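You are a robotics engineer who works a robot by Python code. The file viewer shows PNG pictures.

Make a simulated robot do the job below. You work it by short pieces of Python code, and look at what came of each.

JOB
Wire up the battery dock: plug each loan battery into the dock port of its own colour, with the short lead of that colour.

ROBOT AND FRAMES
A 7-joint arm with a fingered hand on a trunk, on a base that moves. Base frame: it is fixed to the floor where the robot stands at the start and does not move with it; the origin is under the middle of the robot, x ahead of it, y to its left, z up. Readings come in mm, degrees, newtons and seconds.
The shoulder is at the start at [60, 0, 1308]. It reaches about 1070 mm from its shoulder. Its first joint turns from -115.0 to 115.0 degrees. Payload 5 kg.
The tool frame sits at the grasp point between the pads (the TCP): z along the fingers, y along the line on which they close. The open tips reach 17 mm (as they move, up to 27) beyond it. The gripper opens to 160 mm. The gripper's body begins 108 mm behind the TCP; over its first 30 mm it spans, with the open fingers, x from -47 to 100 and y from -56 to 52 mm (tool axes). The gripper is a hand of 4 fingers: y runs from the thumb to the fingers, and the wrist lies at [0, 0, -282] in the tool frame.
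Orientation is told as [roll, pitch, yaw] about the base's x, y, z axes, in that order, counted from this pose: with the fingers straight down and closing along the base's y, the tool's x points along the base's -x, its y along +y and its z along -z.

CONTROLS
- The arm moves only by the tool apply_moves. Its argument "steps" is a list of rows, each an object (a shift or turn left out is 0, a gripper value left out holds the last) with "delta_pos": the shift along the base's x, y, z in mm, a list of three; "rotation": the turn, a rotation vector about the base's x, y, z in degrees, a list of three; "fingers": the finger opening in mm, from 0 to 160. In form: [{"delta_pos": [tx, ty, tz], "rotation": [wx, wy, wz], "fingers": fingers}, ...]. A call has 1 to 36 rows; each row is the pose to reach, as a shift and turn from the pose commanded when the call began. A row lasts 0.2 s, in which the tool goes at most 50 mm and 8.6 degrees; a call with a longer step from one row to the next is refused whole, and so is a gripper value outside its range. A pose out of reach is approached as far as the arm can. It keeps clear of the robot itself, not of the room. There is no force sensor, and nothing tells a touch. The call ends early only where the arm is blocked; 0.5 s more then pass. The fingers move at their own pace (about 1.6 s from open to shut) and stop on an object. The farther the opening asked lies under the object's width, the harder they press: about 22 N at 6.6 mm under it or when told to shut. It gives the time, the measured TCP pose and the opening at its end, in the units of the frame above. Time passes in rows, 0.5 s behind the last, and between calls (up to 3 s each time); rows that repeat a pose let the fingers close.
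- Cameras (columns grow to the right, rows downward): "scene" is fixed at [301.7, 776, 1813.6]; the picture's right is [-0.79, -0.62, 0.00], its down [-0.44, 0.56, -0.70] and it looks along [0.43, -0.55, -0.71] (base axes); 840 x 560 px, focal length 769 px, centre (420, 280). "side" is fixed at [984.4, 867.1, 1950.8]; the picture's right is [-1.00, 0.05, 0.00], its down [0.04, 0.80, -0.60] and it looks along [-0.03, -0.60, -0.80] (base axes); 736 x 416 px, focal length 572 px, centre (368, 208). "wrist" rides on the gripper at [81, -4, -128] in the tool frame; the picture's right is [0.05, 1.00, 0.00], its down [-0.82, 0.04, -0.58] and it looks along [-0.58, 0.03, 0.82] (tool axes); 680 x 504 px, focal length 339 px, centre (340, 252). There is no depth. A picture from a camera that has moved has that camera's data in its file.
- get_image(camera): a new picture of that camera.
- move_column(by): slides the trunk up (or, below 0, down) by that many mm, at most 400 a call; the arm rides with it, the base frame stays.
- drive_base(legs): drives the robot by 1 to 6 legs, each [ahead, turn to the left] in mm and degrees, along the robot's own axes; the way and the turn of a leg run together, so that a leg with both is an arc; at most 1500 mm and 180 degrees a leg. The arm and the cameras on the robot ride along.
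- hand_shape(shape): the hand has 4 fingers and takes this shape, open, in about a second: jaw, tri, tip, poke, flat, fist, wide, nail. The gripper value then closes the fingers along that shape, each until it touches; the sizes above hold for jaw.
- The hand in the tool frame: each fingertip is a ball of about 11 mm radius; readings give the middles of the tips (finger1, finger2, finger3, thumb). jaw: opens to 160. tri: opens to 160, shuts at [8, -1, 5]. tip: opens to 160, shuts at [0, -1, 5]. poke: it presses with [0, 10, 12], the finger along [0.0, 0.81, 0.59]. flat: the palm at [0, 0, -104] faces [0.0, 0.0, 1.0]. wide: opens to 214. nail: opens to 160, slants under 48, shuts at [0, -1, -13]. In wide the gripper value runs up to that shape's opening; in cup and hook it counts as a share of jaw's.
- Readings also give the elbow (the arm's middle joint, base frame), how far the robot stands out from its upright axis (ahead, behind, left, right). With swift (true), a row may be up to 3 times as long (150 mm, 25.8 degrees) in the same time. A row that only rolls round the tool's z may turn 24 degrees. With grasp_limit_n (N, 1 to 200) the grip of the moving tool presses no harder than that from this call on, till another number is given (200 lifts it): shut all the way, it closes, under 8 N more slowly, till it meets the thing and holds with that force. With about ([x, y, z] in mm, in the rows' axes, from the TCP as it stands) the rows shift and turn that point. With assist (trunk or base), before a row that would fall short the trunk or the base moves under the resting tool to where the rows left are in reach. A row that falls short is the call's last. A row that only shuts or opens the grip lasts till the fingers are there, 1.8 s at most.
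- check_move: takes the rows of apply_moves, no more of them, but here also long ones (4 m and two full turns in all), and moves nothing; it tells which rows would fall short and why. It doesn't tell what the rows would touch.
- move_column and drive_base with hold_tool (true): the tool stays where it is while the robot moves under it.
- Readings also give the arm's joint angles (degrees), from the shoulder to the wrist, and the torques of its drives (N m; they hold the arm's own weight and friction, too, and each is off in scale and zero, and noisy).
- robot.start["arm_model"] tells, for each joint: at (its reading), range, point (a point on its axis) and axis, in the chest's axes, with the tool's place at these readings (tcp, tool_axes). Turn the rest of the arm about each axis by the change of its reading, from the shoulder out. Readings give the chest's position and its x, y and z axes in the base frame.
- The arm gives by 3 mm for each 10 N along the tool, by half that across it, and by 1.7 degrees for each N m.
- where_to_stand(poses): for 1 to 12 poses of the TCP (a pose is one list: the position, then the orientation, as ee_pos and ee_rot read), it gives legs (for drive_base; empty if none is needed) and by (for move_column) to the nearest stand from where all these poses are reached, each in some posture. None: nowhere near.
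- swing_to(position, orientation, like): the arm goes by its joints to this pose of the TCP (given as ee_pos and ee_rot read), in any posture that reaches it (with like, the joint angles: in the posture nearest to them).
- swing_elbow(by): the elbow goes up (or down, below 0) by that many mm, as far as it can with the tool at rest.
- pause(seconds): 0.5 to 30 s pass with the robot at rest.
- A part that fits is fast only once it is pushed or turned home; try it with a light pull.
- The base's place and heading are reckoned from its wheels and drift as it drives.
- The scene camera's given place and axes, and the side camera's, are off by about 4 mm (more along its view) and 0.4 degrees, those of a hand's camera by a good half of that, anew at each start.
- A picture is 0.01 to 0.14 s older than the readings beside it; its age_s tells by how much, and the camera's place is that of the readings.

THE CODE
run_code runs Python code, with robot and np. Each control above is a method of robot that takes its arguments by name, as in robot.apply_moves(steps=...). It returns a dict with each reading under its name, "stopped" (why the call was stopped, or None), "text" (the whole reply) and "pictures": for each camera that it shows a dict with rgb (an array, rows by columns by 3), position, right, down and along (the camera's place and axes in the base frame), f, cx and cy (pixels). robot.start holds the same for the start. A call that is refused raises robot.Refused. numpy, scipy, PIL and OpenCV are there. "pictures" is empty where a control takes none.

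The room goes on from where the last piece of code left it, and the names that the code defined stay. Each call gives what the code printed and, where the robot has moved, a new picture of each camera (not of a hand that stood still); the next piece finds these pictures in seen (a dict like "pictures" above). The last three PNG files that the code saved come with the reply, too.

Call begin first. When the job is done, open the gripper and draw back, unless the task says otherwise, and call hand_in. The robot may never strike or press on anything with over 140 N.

Request:
begin()

```text
The code runs in /workdir/runs/start0.
clock: 0.0
ee_pos: [419.6, -304.3, 1311.9]
ee_rot: [0.0, 0.0, -0.1]
finger_gap: 160.2
shape: jaw
fingertips: [[30.5, 89.7, 6.8], [0.1, 90.7, 7.1], [-30.0, 90.6, 7.4], [0.2, -91.5, 4.5]]
joint angles: [71.5, 8.5, 34.4, 102.2, -29.3, 84.0, -149.8]
joint torques: [0.46, -16.98, 1.6, -11.43, 0.18, 0.17, -0.12]
elbow: [111.2, -79.9, 1685.8]
trunk travel left (down, up): [-917.0, 73.0]
robot x, y, heading: [0.6, -0.3, -0.0]
stands out: [485.0, 302.0, 345.0, 413.0]
chest position: [0.5, -1.1, 1307.6]
chest axes: [[1.0, 0.0, 0.0], [0.0, 1.0, 0.0], [0.0, 0.0, 1.0]]
at 0 s; pictures: scene, wrist, side
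```

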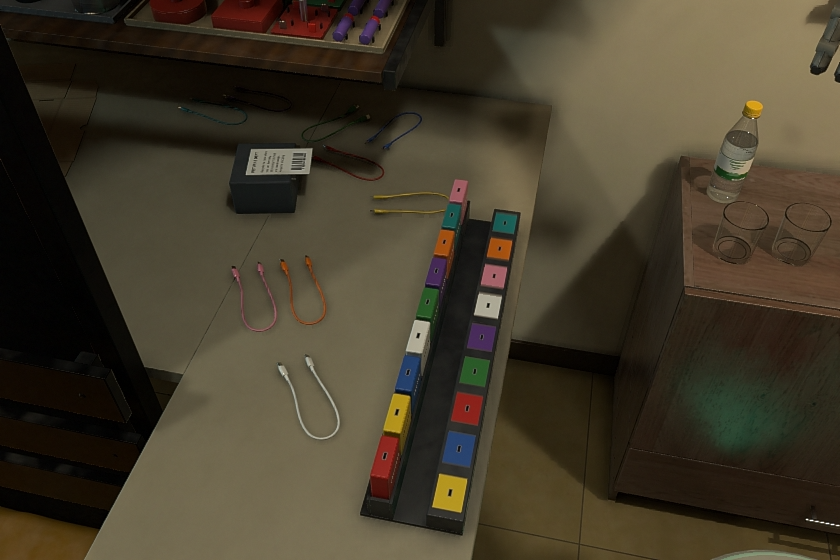

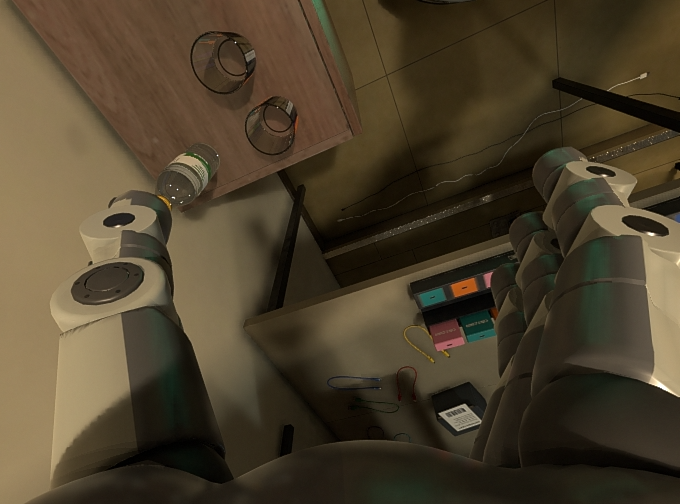

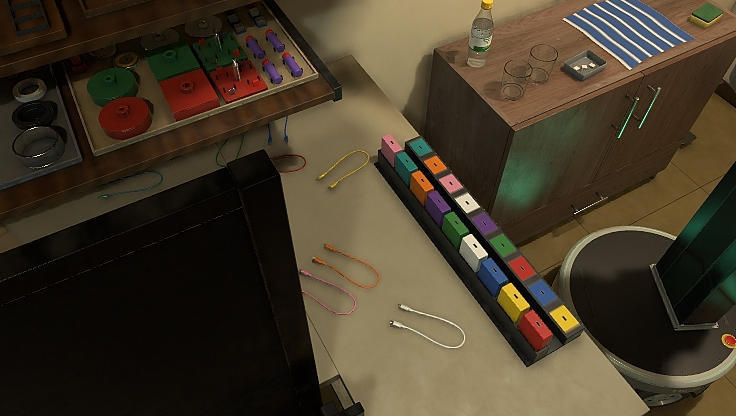

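```python
import numpy as np, cv2, json
from PIL import Image
print(robot.start.keys())
print(robot.start['text'])
print(robot.start['arm_model'])
for k,p in robot.start['pictures'].items():
    print(k,{a:b for a,b in p.items() if a!='rgb'})
def crop(p,x0,y0,x1,y1,s=4,name='c.png',gamma=1.0):
    im=p['rgb'] if isinstance(p,dict) else p
    c=im[y0:y1,x0:x1]
    c=cv2.resize(c,None,fx=s,fy=s,interpolation=cv2.INTER_CUBIC)
    if gamma!=1: c=(255*(c/255.)**gamma).astype(np.uint8)
    Image.fromarray(c).save(name)
P=robot.start['pictures']
crop(P['scene'],160,60,460,260,4,'a.png',0.6)
crop(P['scene'],340,160,560,550,3,'b.png',0.7)
crop(P['scene'],200,230,380,460,5,'c.png',0.7)
```

```text
dict_keys(['stopped', 'text', 'clock', 'ee_pos', 'ee_rot', 'finger_gap', 'shape', 'fingertips', 'joint angles', 'joint torques', 'elbow', 'trunk travel left (down, up)', 'robot x, y, heading', 'stands out', 'chest position', 'chest axes', 'pictures', 'arm_model'])
clock: 0.0
ee_pos: [419.6, -304.3, 1311.9]
ee_rot: [0.0, 0.0, -0.1]
finger_gap: 160.2
shape: jaw
fingertips: [[30.5, 89.7, 6.8], [0.1, 90.7, 7.1], [-30.0, 90.6, 7.4], [0.2, -91.5, 4.5]]
joint angles: [71.5, 8.5, 34.4, 102.2, -29.3, 84.0, -149.8]
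joint torques: [0.46, -16.98, 1.6, -11.43, 0.18, 0.17, -0.12]
elbow: [111.2, -79.9, 1685.8]
trunk travel left (down, up): [-917.0, 73.0]
robot x, y, heading: [0.6, -0.3, -0.0]
stands out: [485.0, 302.0, 345.0, 413.0]
chest position: [0.5, -1.1, 1307.6]
chest axes: [[1.0, 0.0, 0.0], [0.0, 1.0, 0.0], [0.0, 0.0, 1.0]]
{'at': [71.48, 8.46, 34.43, 102.24, -29.3, 83.97, -149.82], 'range': [[-112.0, 112.0], [-18.0, 155.0], [-147.0, 147.0], [2.0, 147.0], [-164.0, 164.0], [-164.0, 164.0], [-172.0, 172.0]], 'point': [[60.0, 0.0, -99.9], [60.0, 0.0, 0.1], [65.4, -16.2, 114.9], [109.5, -77.4, 378.0], [214.5, -157.1, 373.9], [419.6, -304.3, 286.2], [419.6, -304.4, 216.2]], 'axis': [[0.0, 0.0, -1.0], [0.9482, 0.3177, 0.0], [0.0467, -0.1394, 0.9891], [0.6044, 0.7923, 0.0831], [0.7674, -0.5509, -0.3282], [0.7494, 0.4339, -0.5001], [0.0005, -0.0007, -1.0]], 'slides': [False, False, False, False, False, False, False], 'tcp': [419.7, -304.5, 4.4], 'tool_axes': [[-1.0, 0.0015, -0.0005], [0.0015, 1.0, -0.0007], [0.0005, -0.0007, -1.0]]}
scene {'position': array([ 301.7,  776. , 1813.6]), 'right': array([-0.7856, -0.6187,  0.    ]), 'down': array([-0.442 ,  0.5613, -0.6997]), 'along': array([ 0.4329, -0.5497, -0.7145]), 'f': 769.3, 'cx': 420.0, 'cy': 280.0, 'age_s': 0.046}
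wrist {'position': array([ 337.5, -307.4, 1439.3]), 'right': array([-0.05  ,  0.9987, -0.0011]), 'down': array([0.8148, 0.0414, 0.5782]), 'along': array([ 0.5776,  0.028 , -0.8159]), 'f': 339.0, 'cx': 340.0, 'cy': 252.0, 'age_s': 0.015}
side {'position': array([ 984.4,  867.1, 1950.8]), 'right': array([-0.9989,  0.046 ,  0.    ]), 'down': array([ 0.0366,  0.7955, -0.6049]), 'along': array([-0.0278, -0.6042, -0.7963]), 'f': 571.5, 'cx': 368.0, 'cy': 208.0, 'age_s': 0.055}
at 0 s; pictures: a.png, b.png, c.png
```

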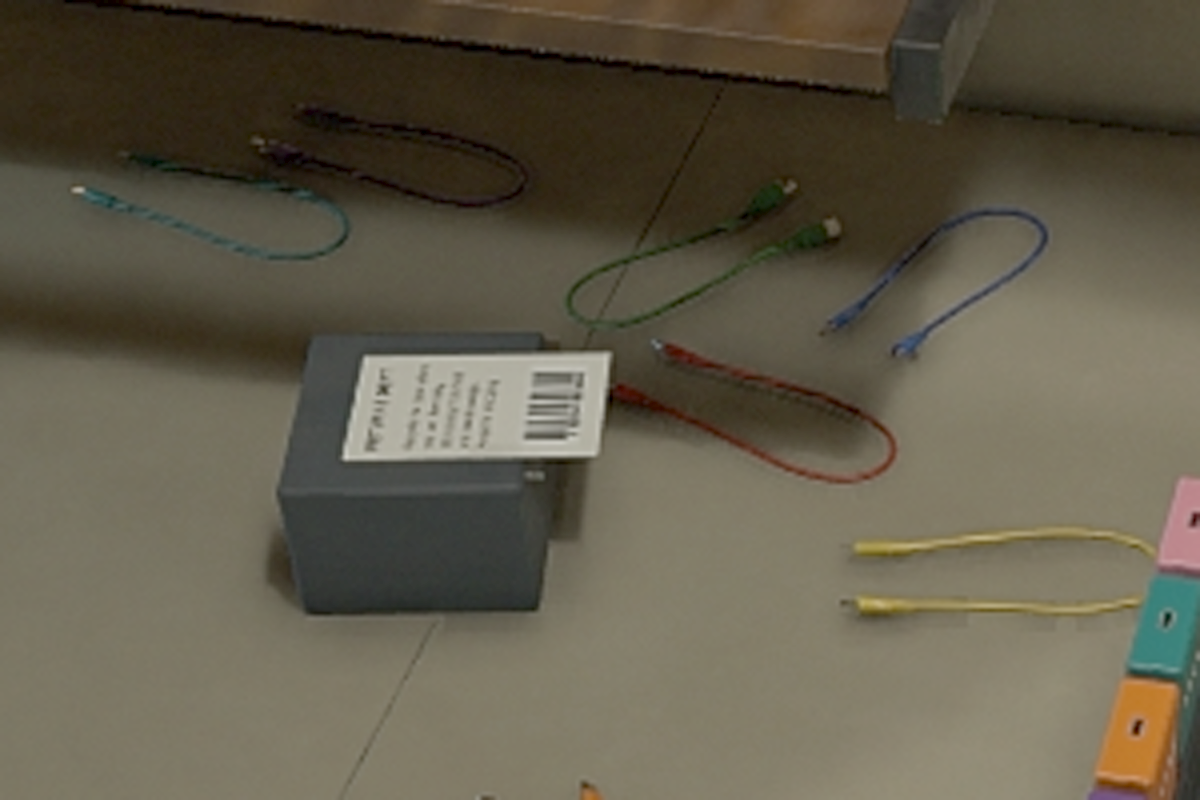

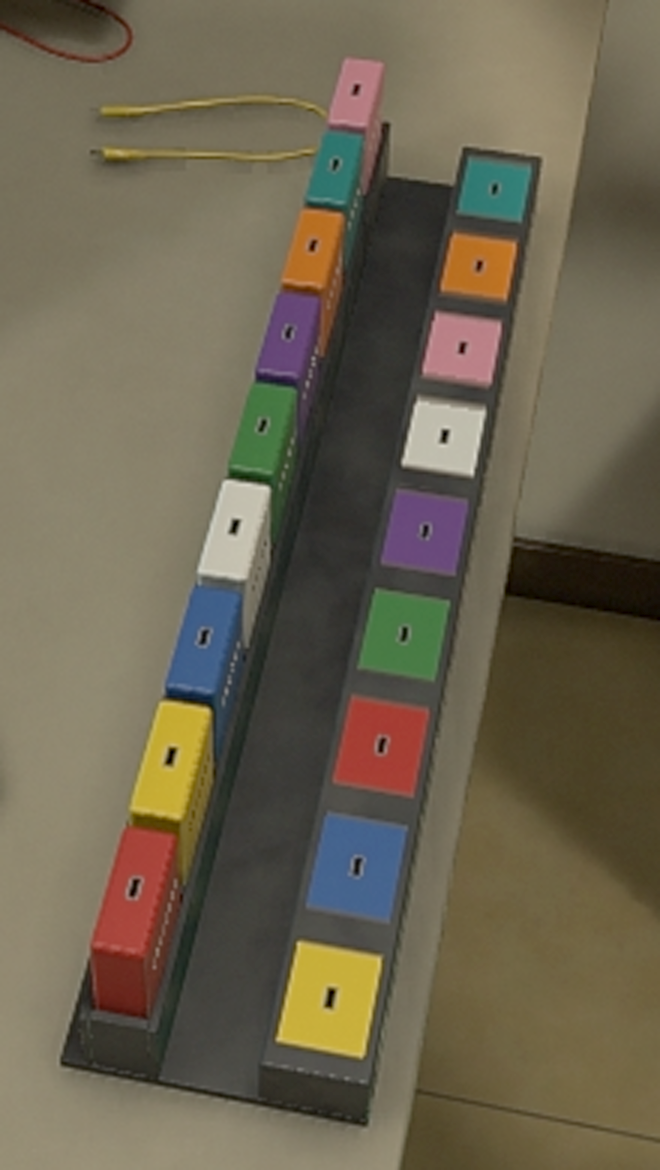

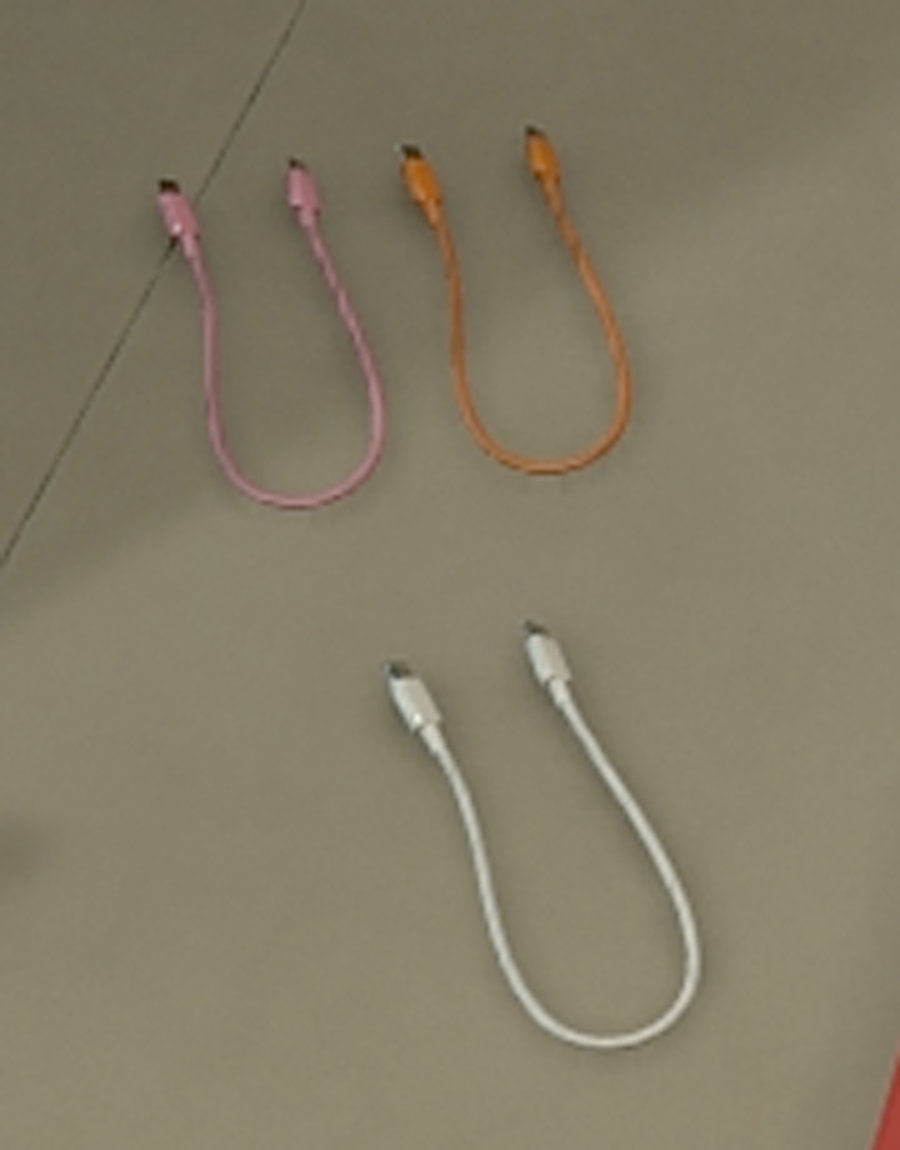

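```python
def ray(p,u,v):
    d=p['along']+p['right']*(u-p['cx'])/p['f']+p['down']*(v-p['cy'])/p['f']
    return np.array(p['position'],float),d/np.linalg.norm(d)
def tri(obs):
    A=np.zeros((3,3));b=np.zeros(3)
    rs=[ray(*o) for o in obs]
    for o,d in rs:
        M=np.eye(3)-np.outer(d,d);A+=M;b+=M@o
    x=np.linalg.solve(A,b)
    return x,[round(float(np.linalg.norm(np.cross(x-o,d))),2) for o,d in rs]
def onz(p,u,v,z):
    o,d=ray(p,u,v);return o+d*(z-o[2])/d[2]
def proj(p,X):
    d=np.array(X,float)-p['position']
    z=d@p['along'];return np.array([p['cx']+p['f']*(d@p['right'])/z,p['cy']+p['f']*(d@p['down'])/z]).T
np.set_printoptions(precision=2,suppress=True,linewidth=150)
crop(P['side'],360,120,600,380,4,'a.png',0.7)
crop(P['side'],80,100,480,360,3,'b.png',0.6)
crop(P['wrist'],300,260,520,460,5,'c.png',0.6)
S,D=P['scene'],P['side']
for n,a,b in [('yellow port',(450,492.5),(565,319)),('red bat',(384.5,456),(536,325)),('pink bat',(458.5,190),(391,143)),('teal port',(504.5,223),(421,146)),('white plug',(281,366),(392,323)),('white plug2',(308,357),(400,305))]:
    print(n,tri([(S,*a),(D,*b)]))
```

```text
yellow port (array([574.43, 373.94, 926.9 ]), [6.36, 6.36])
red bat (array([651.87, 407.99, 978.51]), [6.38, 6.38])
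pink bat (array([887.05, -68.32, 978.03]), [6.54, 6.54])
teal port (array([ 809.01, -102.15,  924.93]), [4.22, 4.22])
white plug (array([912.11, 347.11, 889.19]), [7.77, 7.77])
white plug2 (array([892.59, 308.15, 888.82]), [6.86, 6.86])
at 0 s; pictures: a.png, b.png, c.png
```

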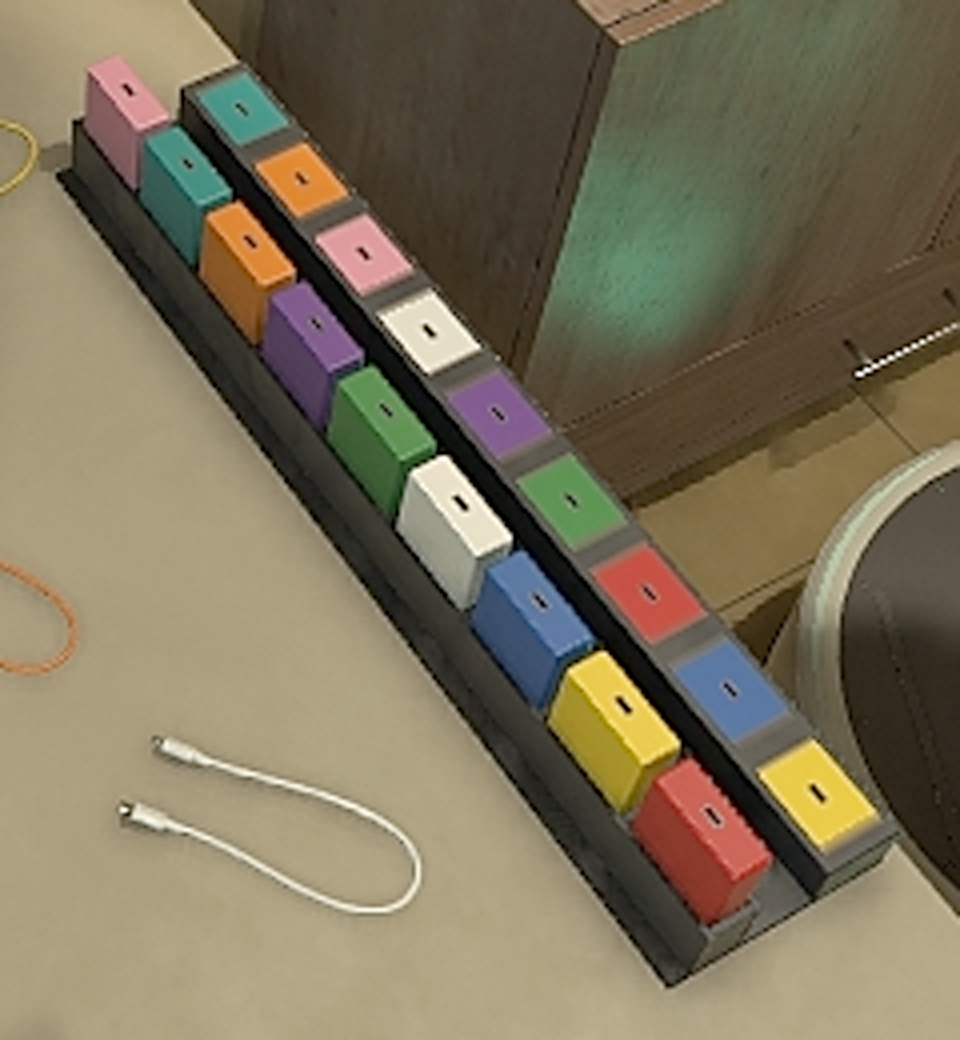

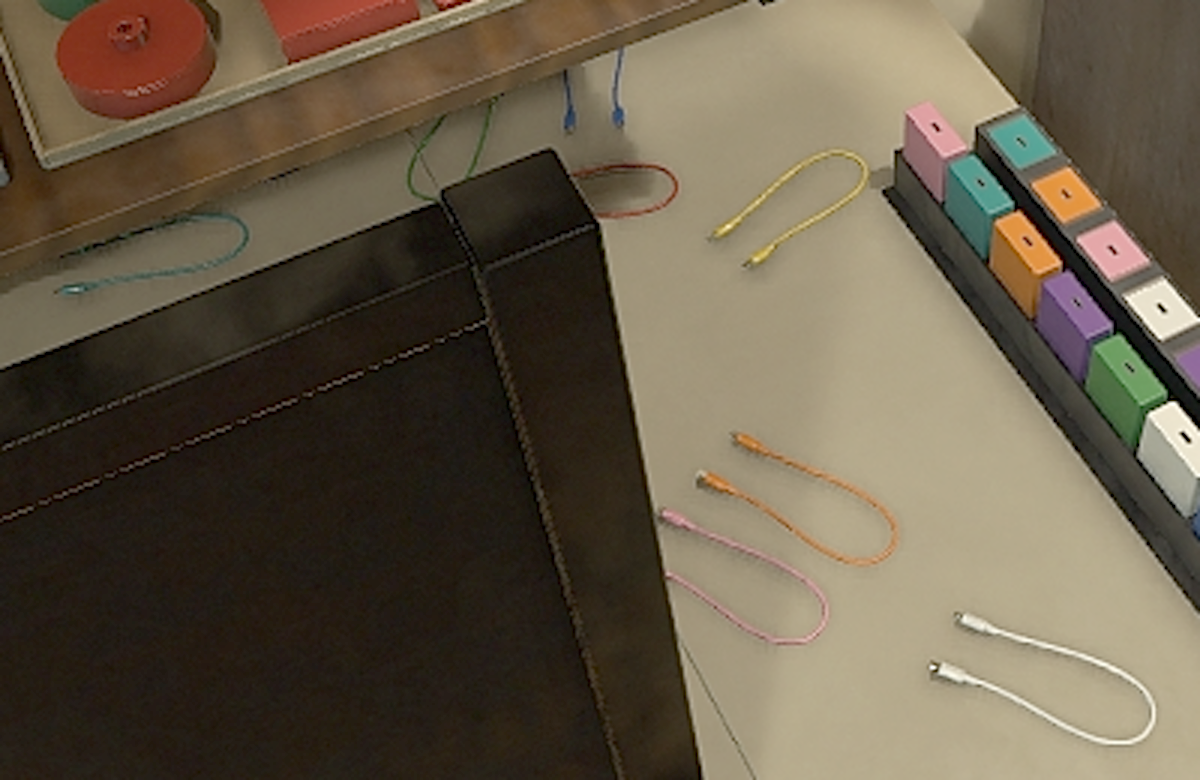

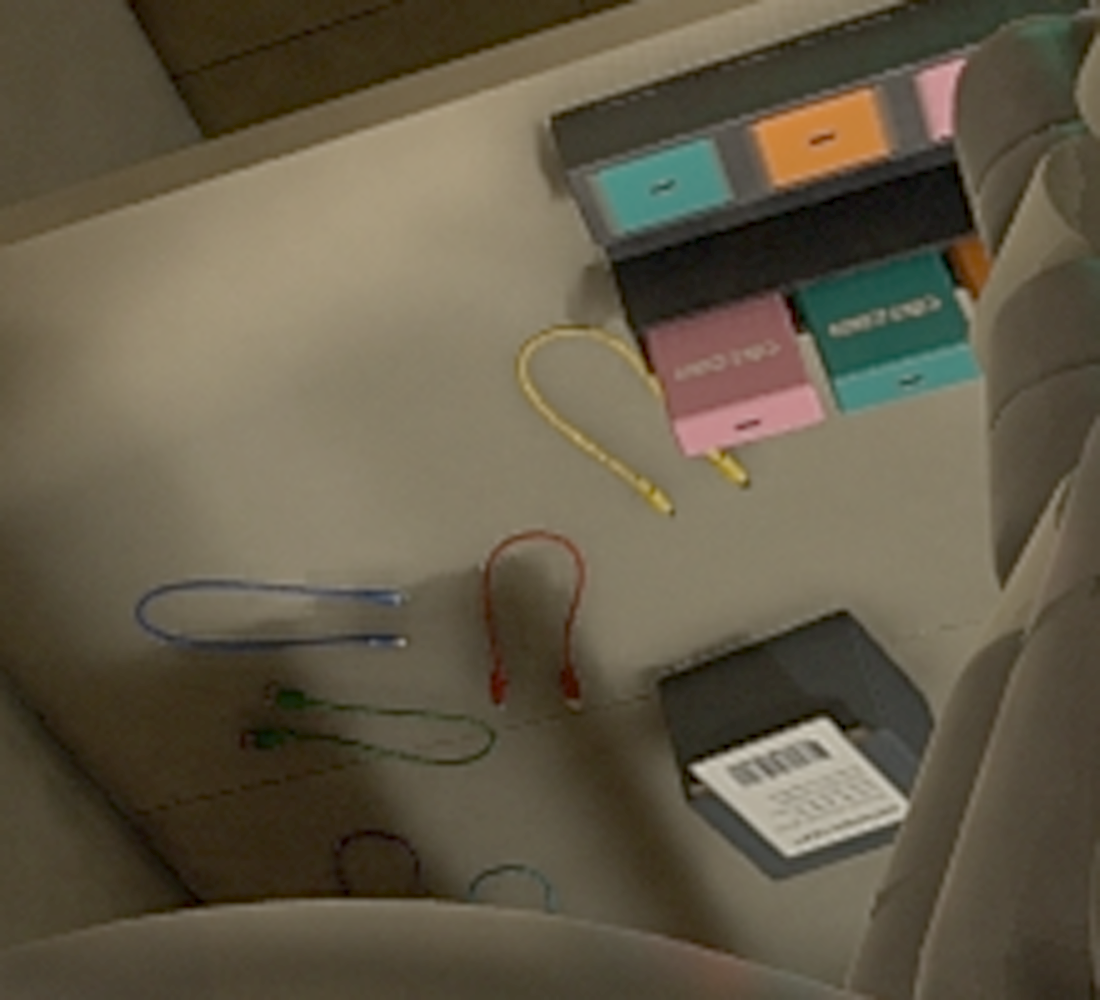

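```python
zt=885
for n,a in dict(tab_corner=(551,105),tab_edge=(471,558),tab_far=(87,558),tab_far2=(165,405),wall=(400,87),teal1=(180,107),teal2=(190,99),teal_b=(247,117),purple1=(225,96),purple2=(235,87),purple_b=(292,103),green1=(357,106),green2=(368,117),green_b=(302,135),blue1=(366,143),blue2=(385,148),blue_b=(421,116),red1=(324,146),red2=(313,158),red_b=(383,172),yel1=(372,197),yel2=(371,211),box1=(236,212),box2=(295,212),pink1=(234,266),pink2=(259,262),or1=(282,259),or2=(306,255),w1=(279,363),w2=(306,355)).items():
    print(n,onz(S,*a,zt))
print('shelf corner',tri([(S,389,71),(D,339,90)]))
print('shelf corner b',tri([(S,390,89),(D,339,100)]))
print('bottle cap',tri([(S,753,104),(D,487,1)]))
print('cab corner',tri([(S,683,287),(D,513,126)]))
print('cab corner2',tri([(S,682,157),(D,434,49)]))
W=P['wrist']
print('cab corner w',tri([(S,683,287),(W,359,126)]))
print('tab corner',tri([(S,551,105),(W,244,321)]),tri([(S,551,105),(D,352,55)]))
print('teal port',tri([(S,504.5,223),(W,432.5,297.5)]),tri([(D,420.3,147.3),(W,432.5,297.5)]))
im=S['rgb'];Image.fromarray(cv2.resize((255*(im/255.)**0.55).astype(np.uint8),None,fx=1.7,fy=1.7)).save('a.png')
im=D['rgb'];Image.fromarray(cv2.resize((255*(im/255.)**0.55).astype(np.uint8),None,fx=2,fy=2)).save('b.png')
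```

```text
tab_corner [ 970.01 -532.86  885.  ]
tab_edge [513.94 403.66 885.  ]
tab_far [890.37 700.11 885.  ]
tab_far2 [998.53 491.86 885.  ]
wall [1273.81 -386.01  885.  ]
teal1 [1597.36  -28.86  885.  ]
teal2 [1605.02  -62.95  885.  ]
teal_b [1454.92  -92.33  885.  ]
purple1 [1553.78 -118.62  885.  ]
purple2 [1564.11 -157.38  885.  ]
purple_b [1417.85 -190.16  885.  ]
green1 [1298.69 -269.03  885.  ]
green2 [1252.29 -251.92  885.  ]
green_b [1316.51 -117.5   885.  ]
blue1 [1193.88 -178.31  885.  ]
blue2 [1152.26 -189.18  885.  ]
blue_b [1165.86 -324.78  885.  ]
red1 [1254.27 -117.56  885.  ]
red2 [1243.72  -74.32  885.  ]
red_b [1104.43 -126.19  885.  ]
yel1 [1071.31  -54.72  885.  ]
yel2 [1046.27  -22.79  885.  ]
box1 [1240.57  133.84  885.  ]
box2 [1154.84   66.32  885.  ]
pink1 [1136.51  233.04  885.  ]
pink2 [1109.96  199.59  885.  ]
or1 [1084.07  169.7   885.  ]
or2 [1058.37  136.69  885.  ]
w1 [923.75 334.33 885.  ]
w2 [902.28 297.54 885.  ]
shelf corner (array([1001.45,  -28.75, 1180.71]), [7.76, 7.76])
shelf corner b (array([1002.83,  -32.65, 1148.17]), [6.05, 6.05])
bottle cap (array([ 579.05, -570.24, 1017.86]), [5.81, 5.81])
cab corner (array([ 523.99, -269.98,  812.81]), [2.58, 2.58])
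cab corner2 (array([ 700.12, -653.87,  793.24]), [5.58, 5.58])
cab corner w (array([ 512.56, -266.19,  816.96]), [10.53, 10.53])
tab corner (array([ 950.15, -506.82,  891.89]), [12.8, 12.8]) (array([ 967.37, -521.69,  883.81]), [7.48, 7.48])
teal port (array([802.51, -97.52, 933.3 ]), [2.81, 2.81]) (array([810.54, -93.57, 922.  ]), [1.34, 1.34])
at 0 s; pictures: a.png, b.png
```

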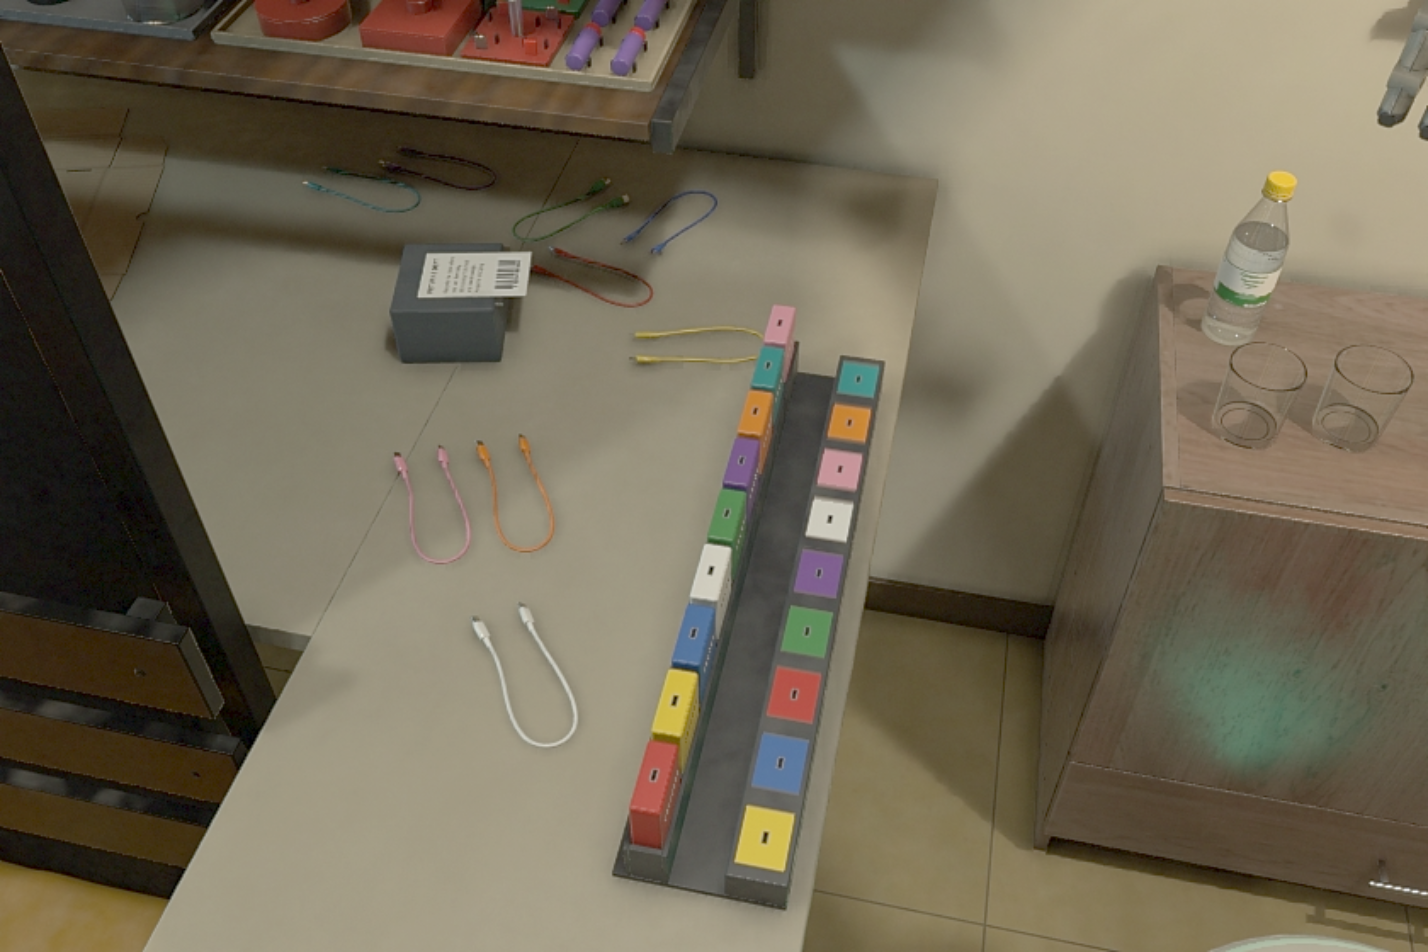

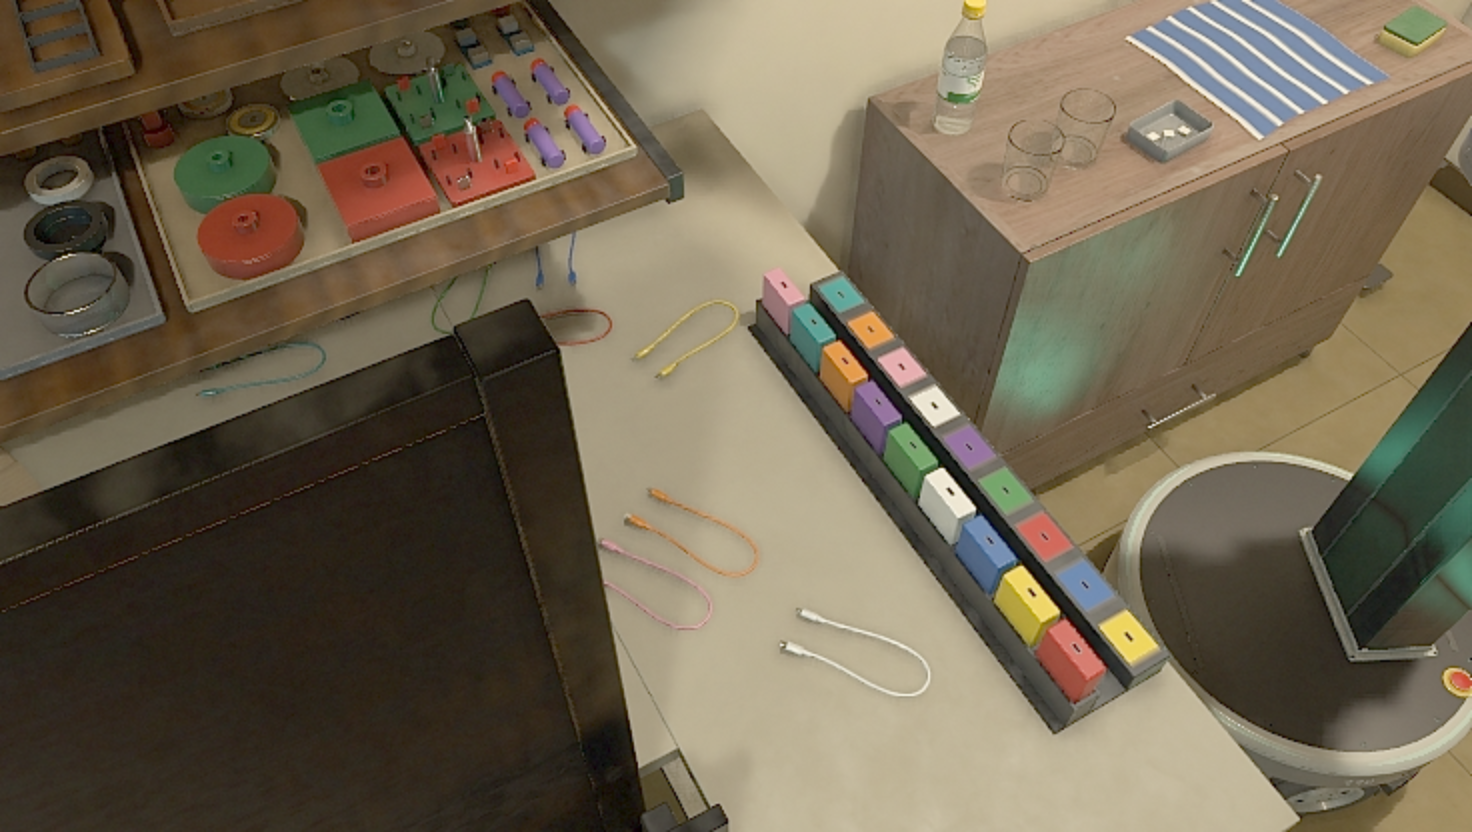

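```python
import time
from scipy.spatial.transform import Rotation as Ro
R0=np.diag([-1.,1,-1])
def rpy2R(r): return Ro.from_euler('xyz',r,degrees=True).as_matrix()@R0
def R2rpy(R): return Ro.from_matrix(R@R0).as_euler('xyz',degrees=True)
def rv(v): return Ro.from_rotvec(np.radians(np.array(v,float))).as_matrix()
def torv(R): return np.degrees(Ro.from_matrix(R).as_rotvec())
HD=26.0
T=rv([0,0,HD])
def B(u,v,z): return T@np.array([u,v,z],float)
def U(x): return T.T@np.array(x,float)
class St: pass
st=St(); st.r=robot.start; st.p=np.array(st.r['ee_pos']); st.R=rpy2R(st.r['ee_rot'])
def meas(r=None):
    r=r or st.r
    return np.array(r['ee_pos'],float),rpy2R(r['ee_rot'])
def sync(r):
    st.r=r; st.p,st.R=meas(r); return r
def brief(r=None):
    r=r or st.r
    p,R=meas(r)
    print('t',r['clock'],'uvz',U(p),'err',U(p-st.p),'rerr',U(torv(R@st.R.T)),'gap',r['finger_gap'],'q',r['joint angles'],'elb',U(r['elbow']),'stop',r['stopped'])
def rows_to(wps,step=40,rstep=7,p0=None,R0_=None):
    p=st.p if p0 is None else p0; R=st.R if R0_ is None else R0_; out=[]
    for w in wps:
        q,Q=np.array(w[0],float),w[1]; f=w[2] if len(w)>2 else None
        d=q-p; a=torv(Q@R.T)
        n=max(1,int(np.ceil(max(np.linalg.norm(d)/step,np.linalg.norm(a)/rstep))))
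        for i in range(1,n+1): out.append((p+d*i/n,rv(a*i/n)@R,f))
        p,R=q,Q
    return out
def fmt(rows):
    s=[]
    for p,R,f in rows:
        d={'delta_pos':[float(x) for x in p-st.p],'rotation':[float(x) for x in torv(R@st.R.T)]}
        if f is not None: d['fingers']=float(f)
        s.append(d)
    return s
def run(rows,**kw):
    for i in range(0,len(rows),36):
        ch=rows[i:i+36]
        r=robot.apply_moves(steps=fmt(ch),**kw); st.r=r
        if r['stopped']:
            print('STOPPED',r['stopped']); sync(r); return r
        st.p,st.R=ch[-1][0].copy(),ch[-1][1].copy()
    return r
def go(p=None,R=None,f=None,step=40,rstep=7,**kw):
    return run(rows_to([(st.p if p is None else p,st.R if R is None else R,f)],step,rstep),**kw)
def chk(wps):
    s=[{'delta_pos':[float(x) for x in np.array(w[0])-st.p],'rotation':[float(x) for x in torv(w[1]@st.R.T)]} for w in wps]
    r=robot.check_move(steps=s); print(r['text']); return r
def HR(az,tilt,roll=0):
    # fingers point toward azimuth az (table frame), tilted from vertical by tilt; roll 0: camera on the under/back side
    return rv([0,0,HD+az])@rv([0,-tilt,0])@R0@rv([0,0,roll])
print(chk([(B(600,-150,1300),HR(0,0))]).keys())
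r=robot.hand_shape(shape='nail'); st.r=r; print(r['text'])
r=go(B(600,-150,1300),HR(0,0),40); print(r['text']); brief(); print(r['pictures'].keys())
```

```text
every row is in reach
fingertips at the last pose, as now bent (base frame): [[539.0, 196.0, 1293.0], [566.0, 209.0, 1293.0], [593.0, 222.0, 1293.0], [646.0, 45.0, 1296.0]]
dict_keys(['stopped', 'text', 'every row is in reach', 'fingertips at the last pose, as now bent (base frame)', 'pictures'])
clock: 0.9
ee_pos: [419.6, -304.4, 1311.9]
ee_rot: [0.0, 0.0, -0.1]
finger_gap: 160.2
shape: nail
fingertips: [[29.9, 122.8, -14.3], [0.1, 90.7, 7.1], [-29.9, 122.7, -14.1], [0.2, -92.8, 4.1]]
joint angles: [71.5, 8.5, 34.4, 102.2, -29.3, 84.0, -149.8]
joint torques: [0.38, -16.45, 1.23, -11.25, 0.16, 0.18, -0.12]
elbow: [111.2, -79.9, 1685.8]
trunk travel left (down, up): [-917.0, 73.0]
robot x, y, heading: [0.6, -0.3, -0.0]
stands out: [485.0, 302.0, 345.0, 413.0]
chest position: [0.5, -1.1, 1307.6]
chest axes: [[1.0, 0.0, 0.0], [0.0, 1.0, 0.0], [0.0, 0.0, 1.0]]
clock: 4.0
ee_pos: [602.0, 128.3, 1299.2]
ee_rot: [-0.1, -0.2, 25.8]
finger_gap: 35.9
shape: nail
fingertips: [[30.6, 121.6, -12.1], [0.4, 24.6, -12.3], [-29.5, 121.4, -12.1], [0.4, -31.4, -13.9]]
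joint angles: [22.8, 26.9, 49.9, 86.9, -47.8, 90.4, -113.4]
joint torques: [0.43, -22.39, 5.55, -9.82, 0.22, 0.15, -0.2]
elbow: [252.5, -50.2, 1641.1]
joints allow a turn about the tool's z of: [300.0, -60.0]
trunk travel left (down, up): [-917.0, 73.0]
robot x, y, heading: [0.6, -0.3, -0.0]
stands out: [657.0, 302.0, 345.0, 345.0]
chest position: [0.3, -1.4, 1307.8]
chest axes: [[1.0, 0.0, 0.0001], [0.0, 1.0, 0.0003], [-0.0001, -0.0003, 1.0]]
t 4.0 uvz [ 597.32 -148.58 1299.2 ] err [-2.68  1.42 -0.8 ] rerr [-0.1 -0.2 -0.2] gap 35.9 q [22.8, 26.9, 49.9, 86.9, -47.8, 90.4, -113.4] elb [ 204.94 -155.81 1641.1 ] stop None
dict_keys([])
at 4 s; pictures: scene, wrist, side
```

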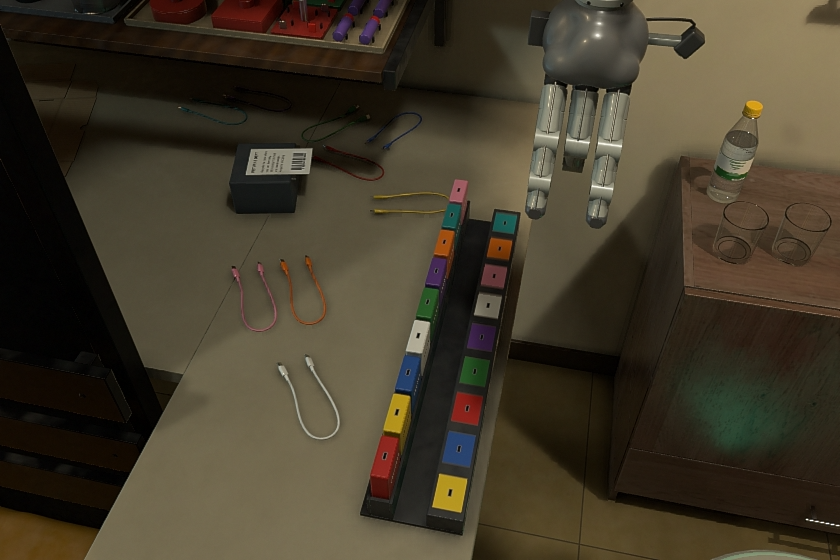

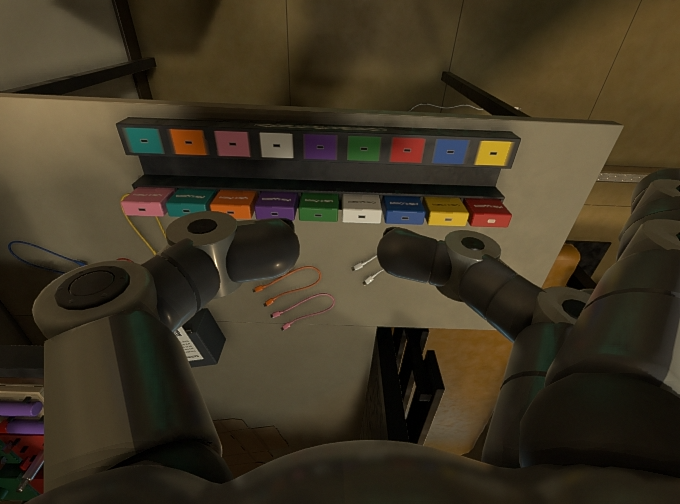

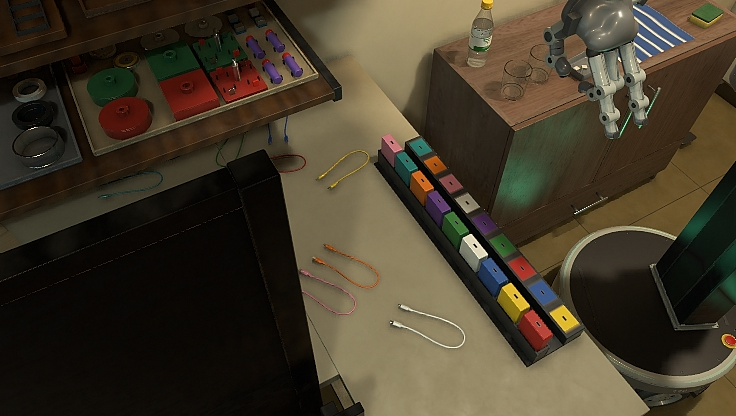

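```python
import pickle
shots=[]
def snap(cam='wrist',tag=''):
    r=robot.get_image(camera=cam); p=r['pictures'][cam]; p=dict(p); p['tag']=tag; p['cam']=cam
    if 'ee_pos' in r: st.r=r
    p['ee']=meas(); p['tips']=np.array(st.r['fingertips']); p['base']=st.r['robot x, y, heading']
    shots.append(p); return p
r=robot.get_image(camera='wrist'); print(r['text']); print(r.keys())
go(f=160)
scan=[]
for v in [40,-90,-220,-350]:
    go(B(760,v,1025),HR(0,-15)); brief()
    st.r=robot.pause(seconds=0.6); brief()
    scan.append(snap(tag='scan'))
def save(im,name,s=1,gamma=1.0):
    if isinstance(im,dict): im=im['rgb']
    if s!=1: im=cv2.resize(im,None,fx=s,fy=s,interpolation=cv2.INTER_CUBIC)
    if gamma!=1: im=(255*(im/255.)**gamma).astype(np.uint8)
    Image.fromarray(im).save(name)
save(scan[0],'a.png',2,0.7);save(scan[1],'b.png',2,0.7);save(scan[2],'c.png',2,0.7)
```

```text
taken
dict_keys(['stopped', 'text', 'taken', 'pictures'])
t 8.3 uvz [ 759.9    40.37 1023.9 ] err [-0.1   0.37 -1.1 ] rerr [-0.29  0.   -0.12] gap 159.7 q [-26.2, 82.3, 29.3, 19.3, -66.7, 117.6, -119.9] elb [ 441.76   -7.18 1327.  ] stop None
t 8.9 uvz [ 761.82   40.43 1024.4 ] err [ 1.82  0.43 -0.6 ] rerr [-0.29 -0.1  -0.12] gap 159.7 q [-26.2, 82.3, 29.3, 19.5, -66.7, 117.4, -119.8] elb [ 440.94   -5.45 1325.5 ] stop None
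t 10.2 uvz [ 758.32  -89.48 1025.4 ] err [-1.68  0.52  0.4 ] rerr [ 0.  -0.1 -0. ] gap 159.7 q [-16.1, 80.6, 27.0, 22.7, -65.4, 115.3, -128.0] elb [ 439.11  -73.98 1337.2 ] stop None
t 10.8 uvz [ 758.23  -89.21 1025.  ] err [-1.77  0.79  0.  ] rerr [ 0.1  -0.1  -0.03] gap 159.7 q [-16.1, 80.6, 27.0, 22.7, -65.3, 115.3, -128.0] elb [ 438.96  -76.58 1333.6 ] stop None
t 11.7 uvz [ 758.96 -131.74 1024.8 ] err [-1.04 88.26 -0.2 ] rerr [-0.  -0.3 -0. ] gap 159.7 q [-16.0, 85.2, 22.7, 11.8, -66.2, 122.1, -137.6] elb [ 439.51  -78.4  1304.2 ] stop None
t 12.3 uvz [ 758.56 -131.65 1024.8 ] err [-1.44 88.35 -0.2 ] rerr [ 0.  -0.1  0.1] gap 159.7 q [-16.0, 85.2, 22.6, 11.9, -66.2, 122.1, -137.6] elb [ 438.81  -80.29 1303.7 ] stop None
t 13.1 uvz [ 755.79 -154.67 1024.4 ] err [ -4.21 195.33  -0.6 ] rerr [ 0.  -0.4 -0. ] gap 159.7 q [-14.2, 84.6, 22.7, 12.8, -66.2, 121.4, -138.6] elb [ 436.38  -92.34 1303.6 ] stop None
t 13.7 uvz [ 755.74 -154.76 1024.4 ] err [ -4.26 195.24  -0.6 ] rerr [-0.1  -0.4   0.03] gap 159.7 q [-14.2, 84.6, 22.6, 12.8, -66.2, 121.4, -138.6] elb [ 436.38  -92.34 1303.6 ] stop None
at 14 s; pictures: scene, wrist, side, a.png, b.png, c.png
```

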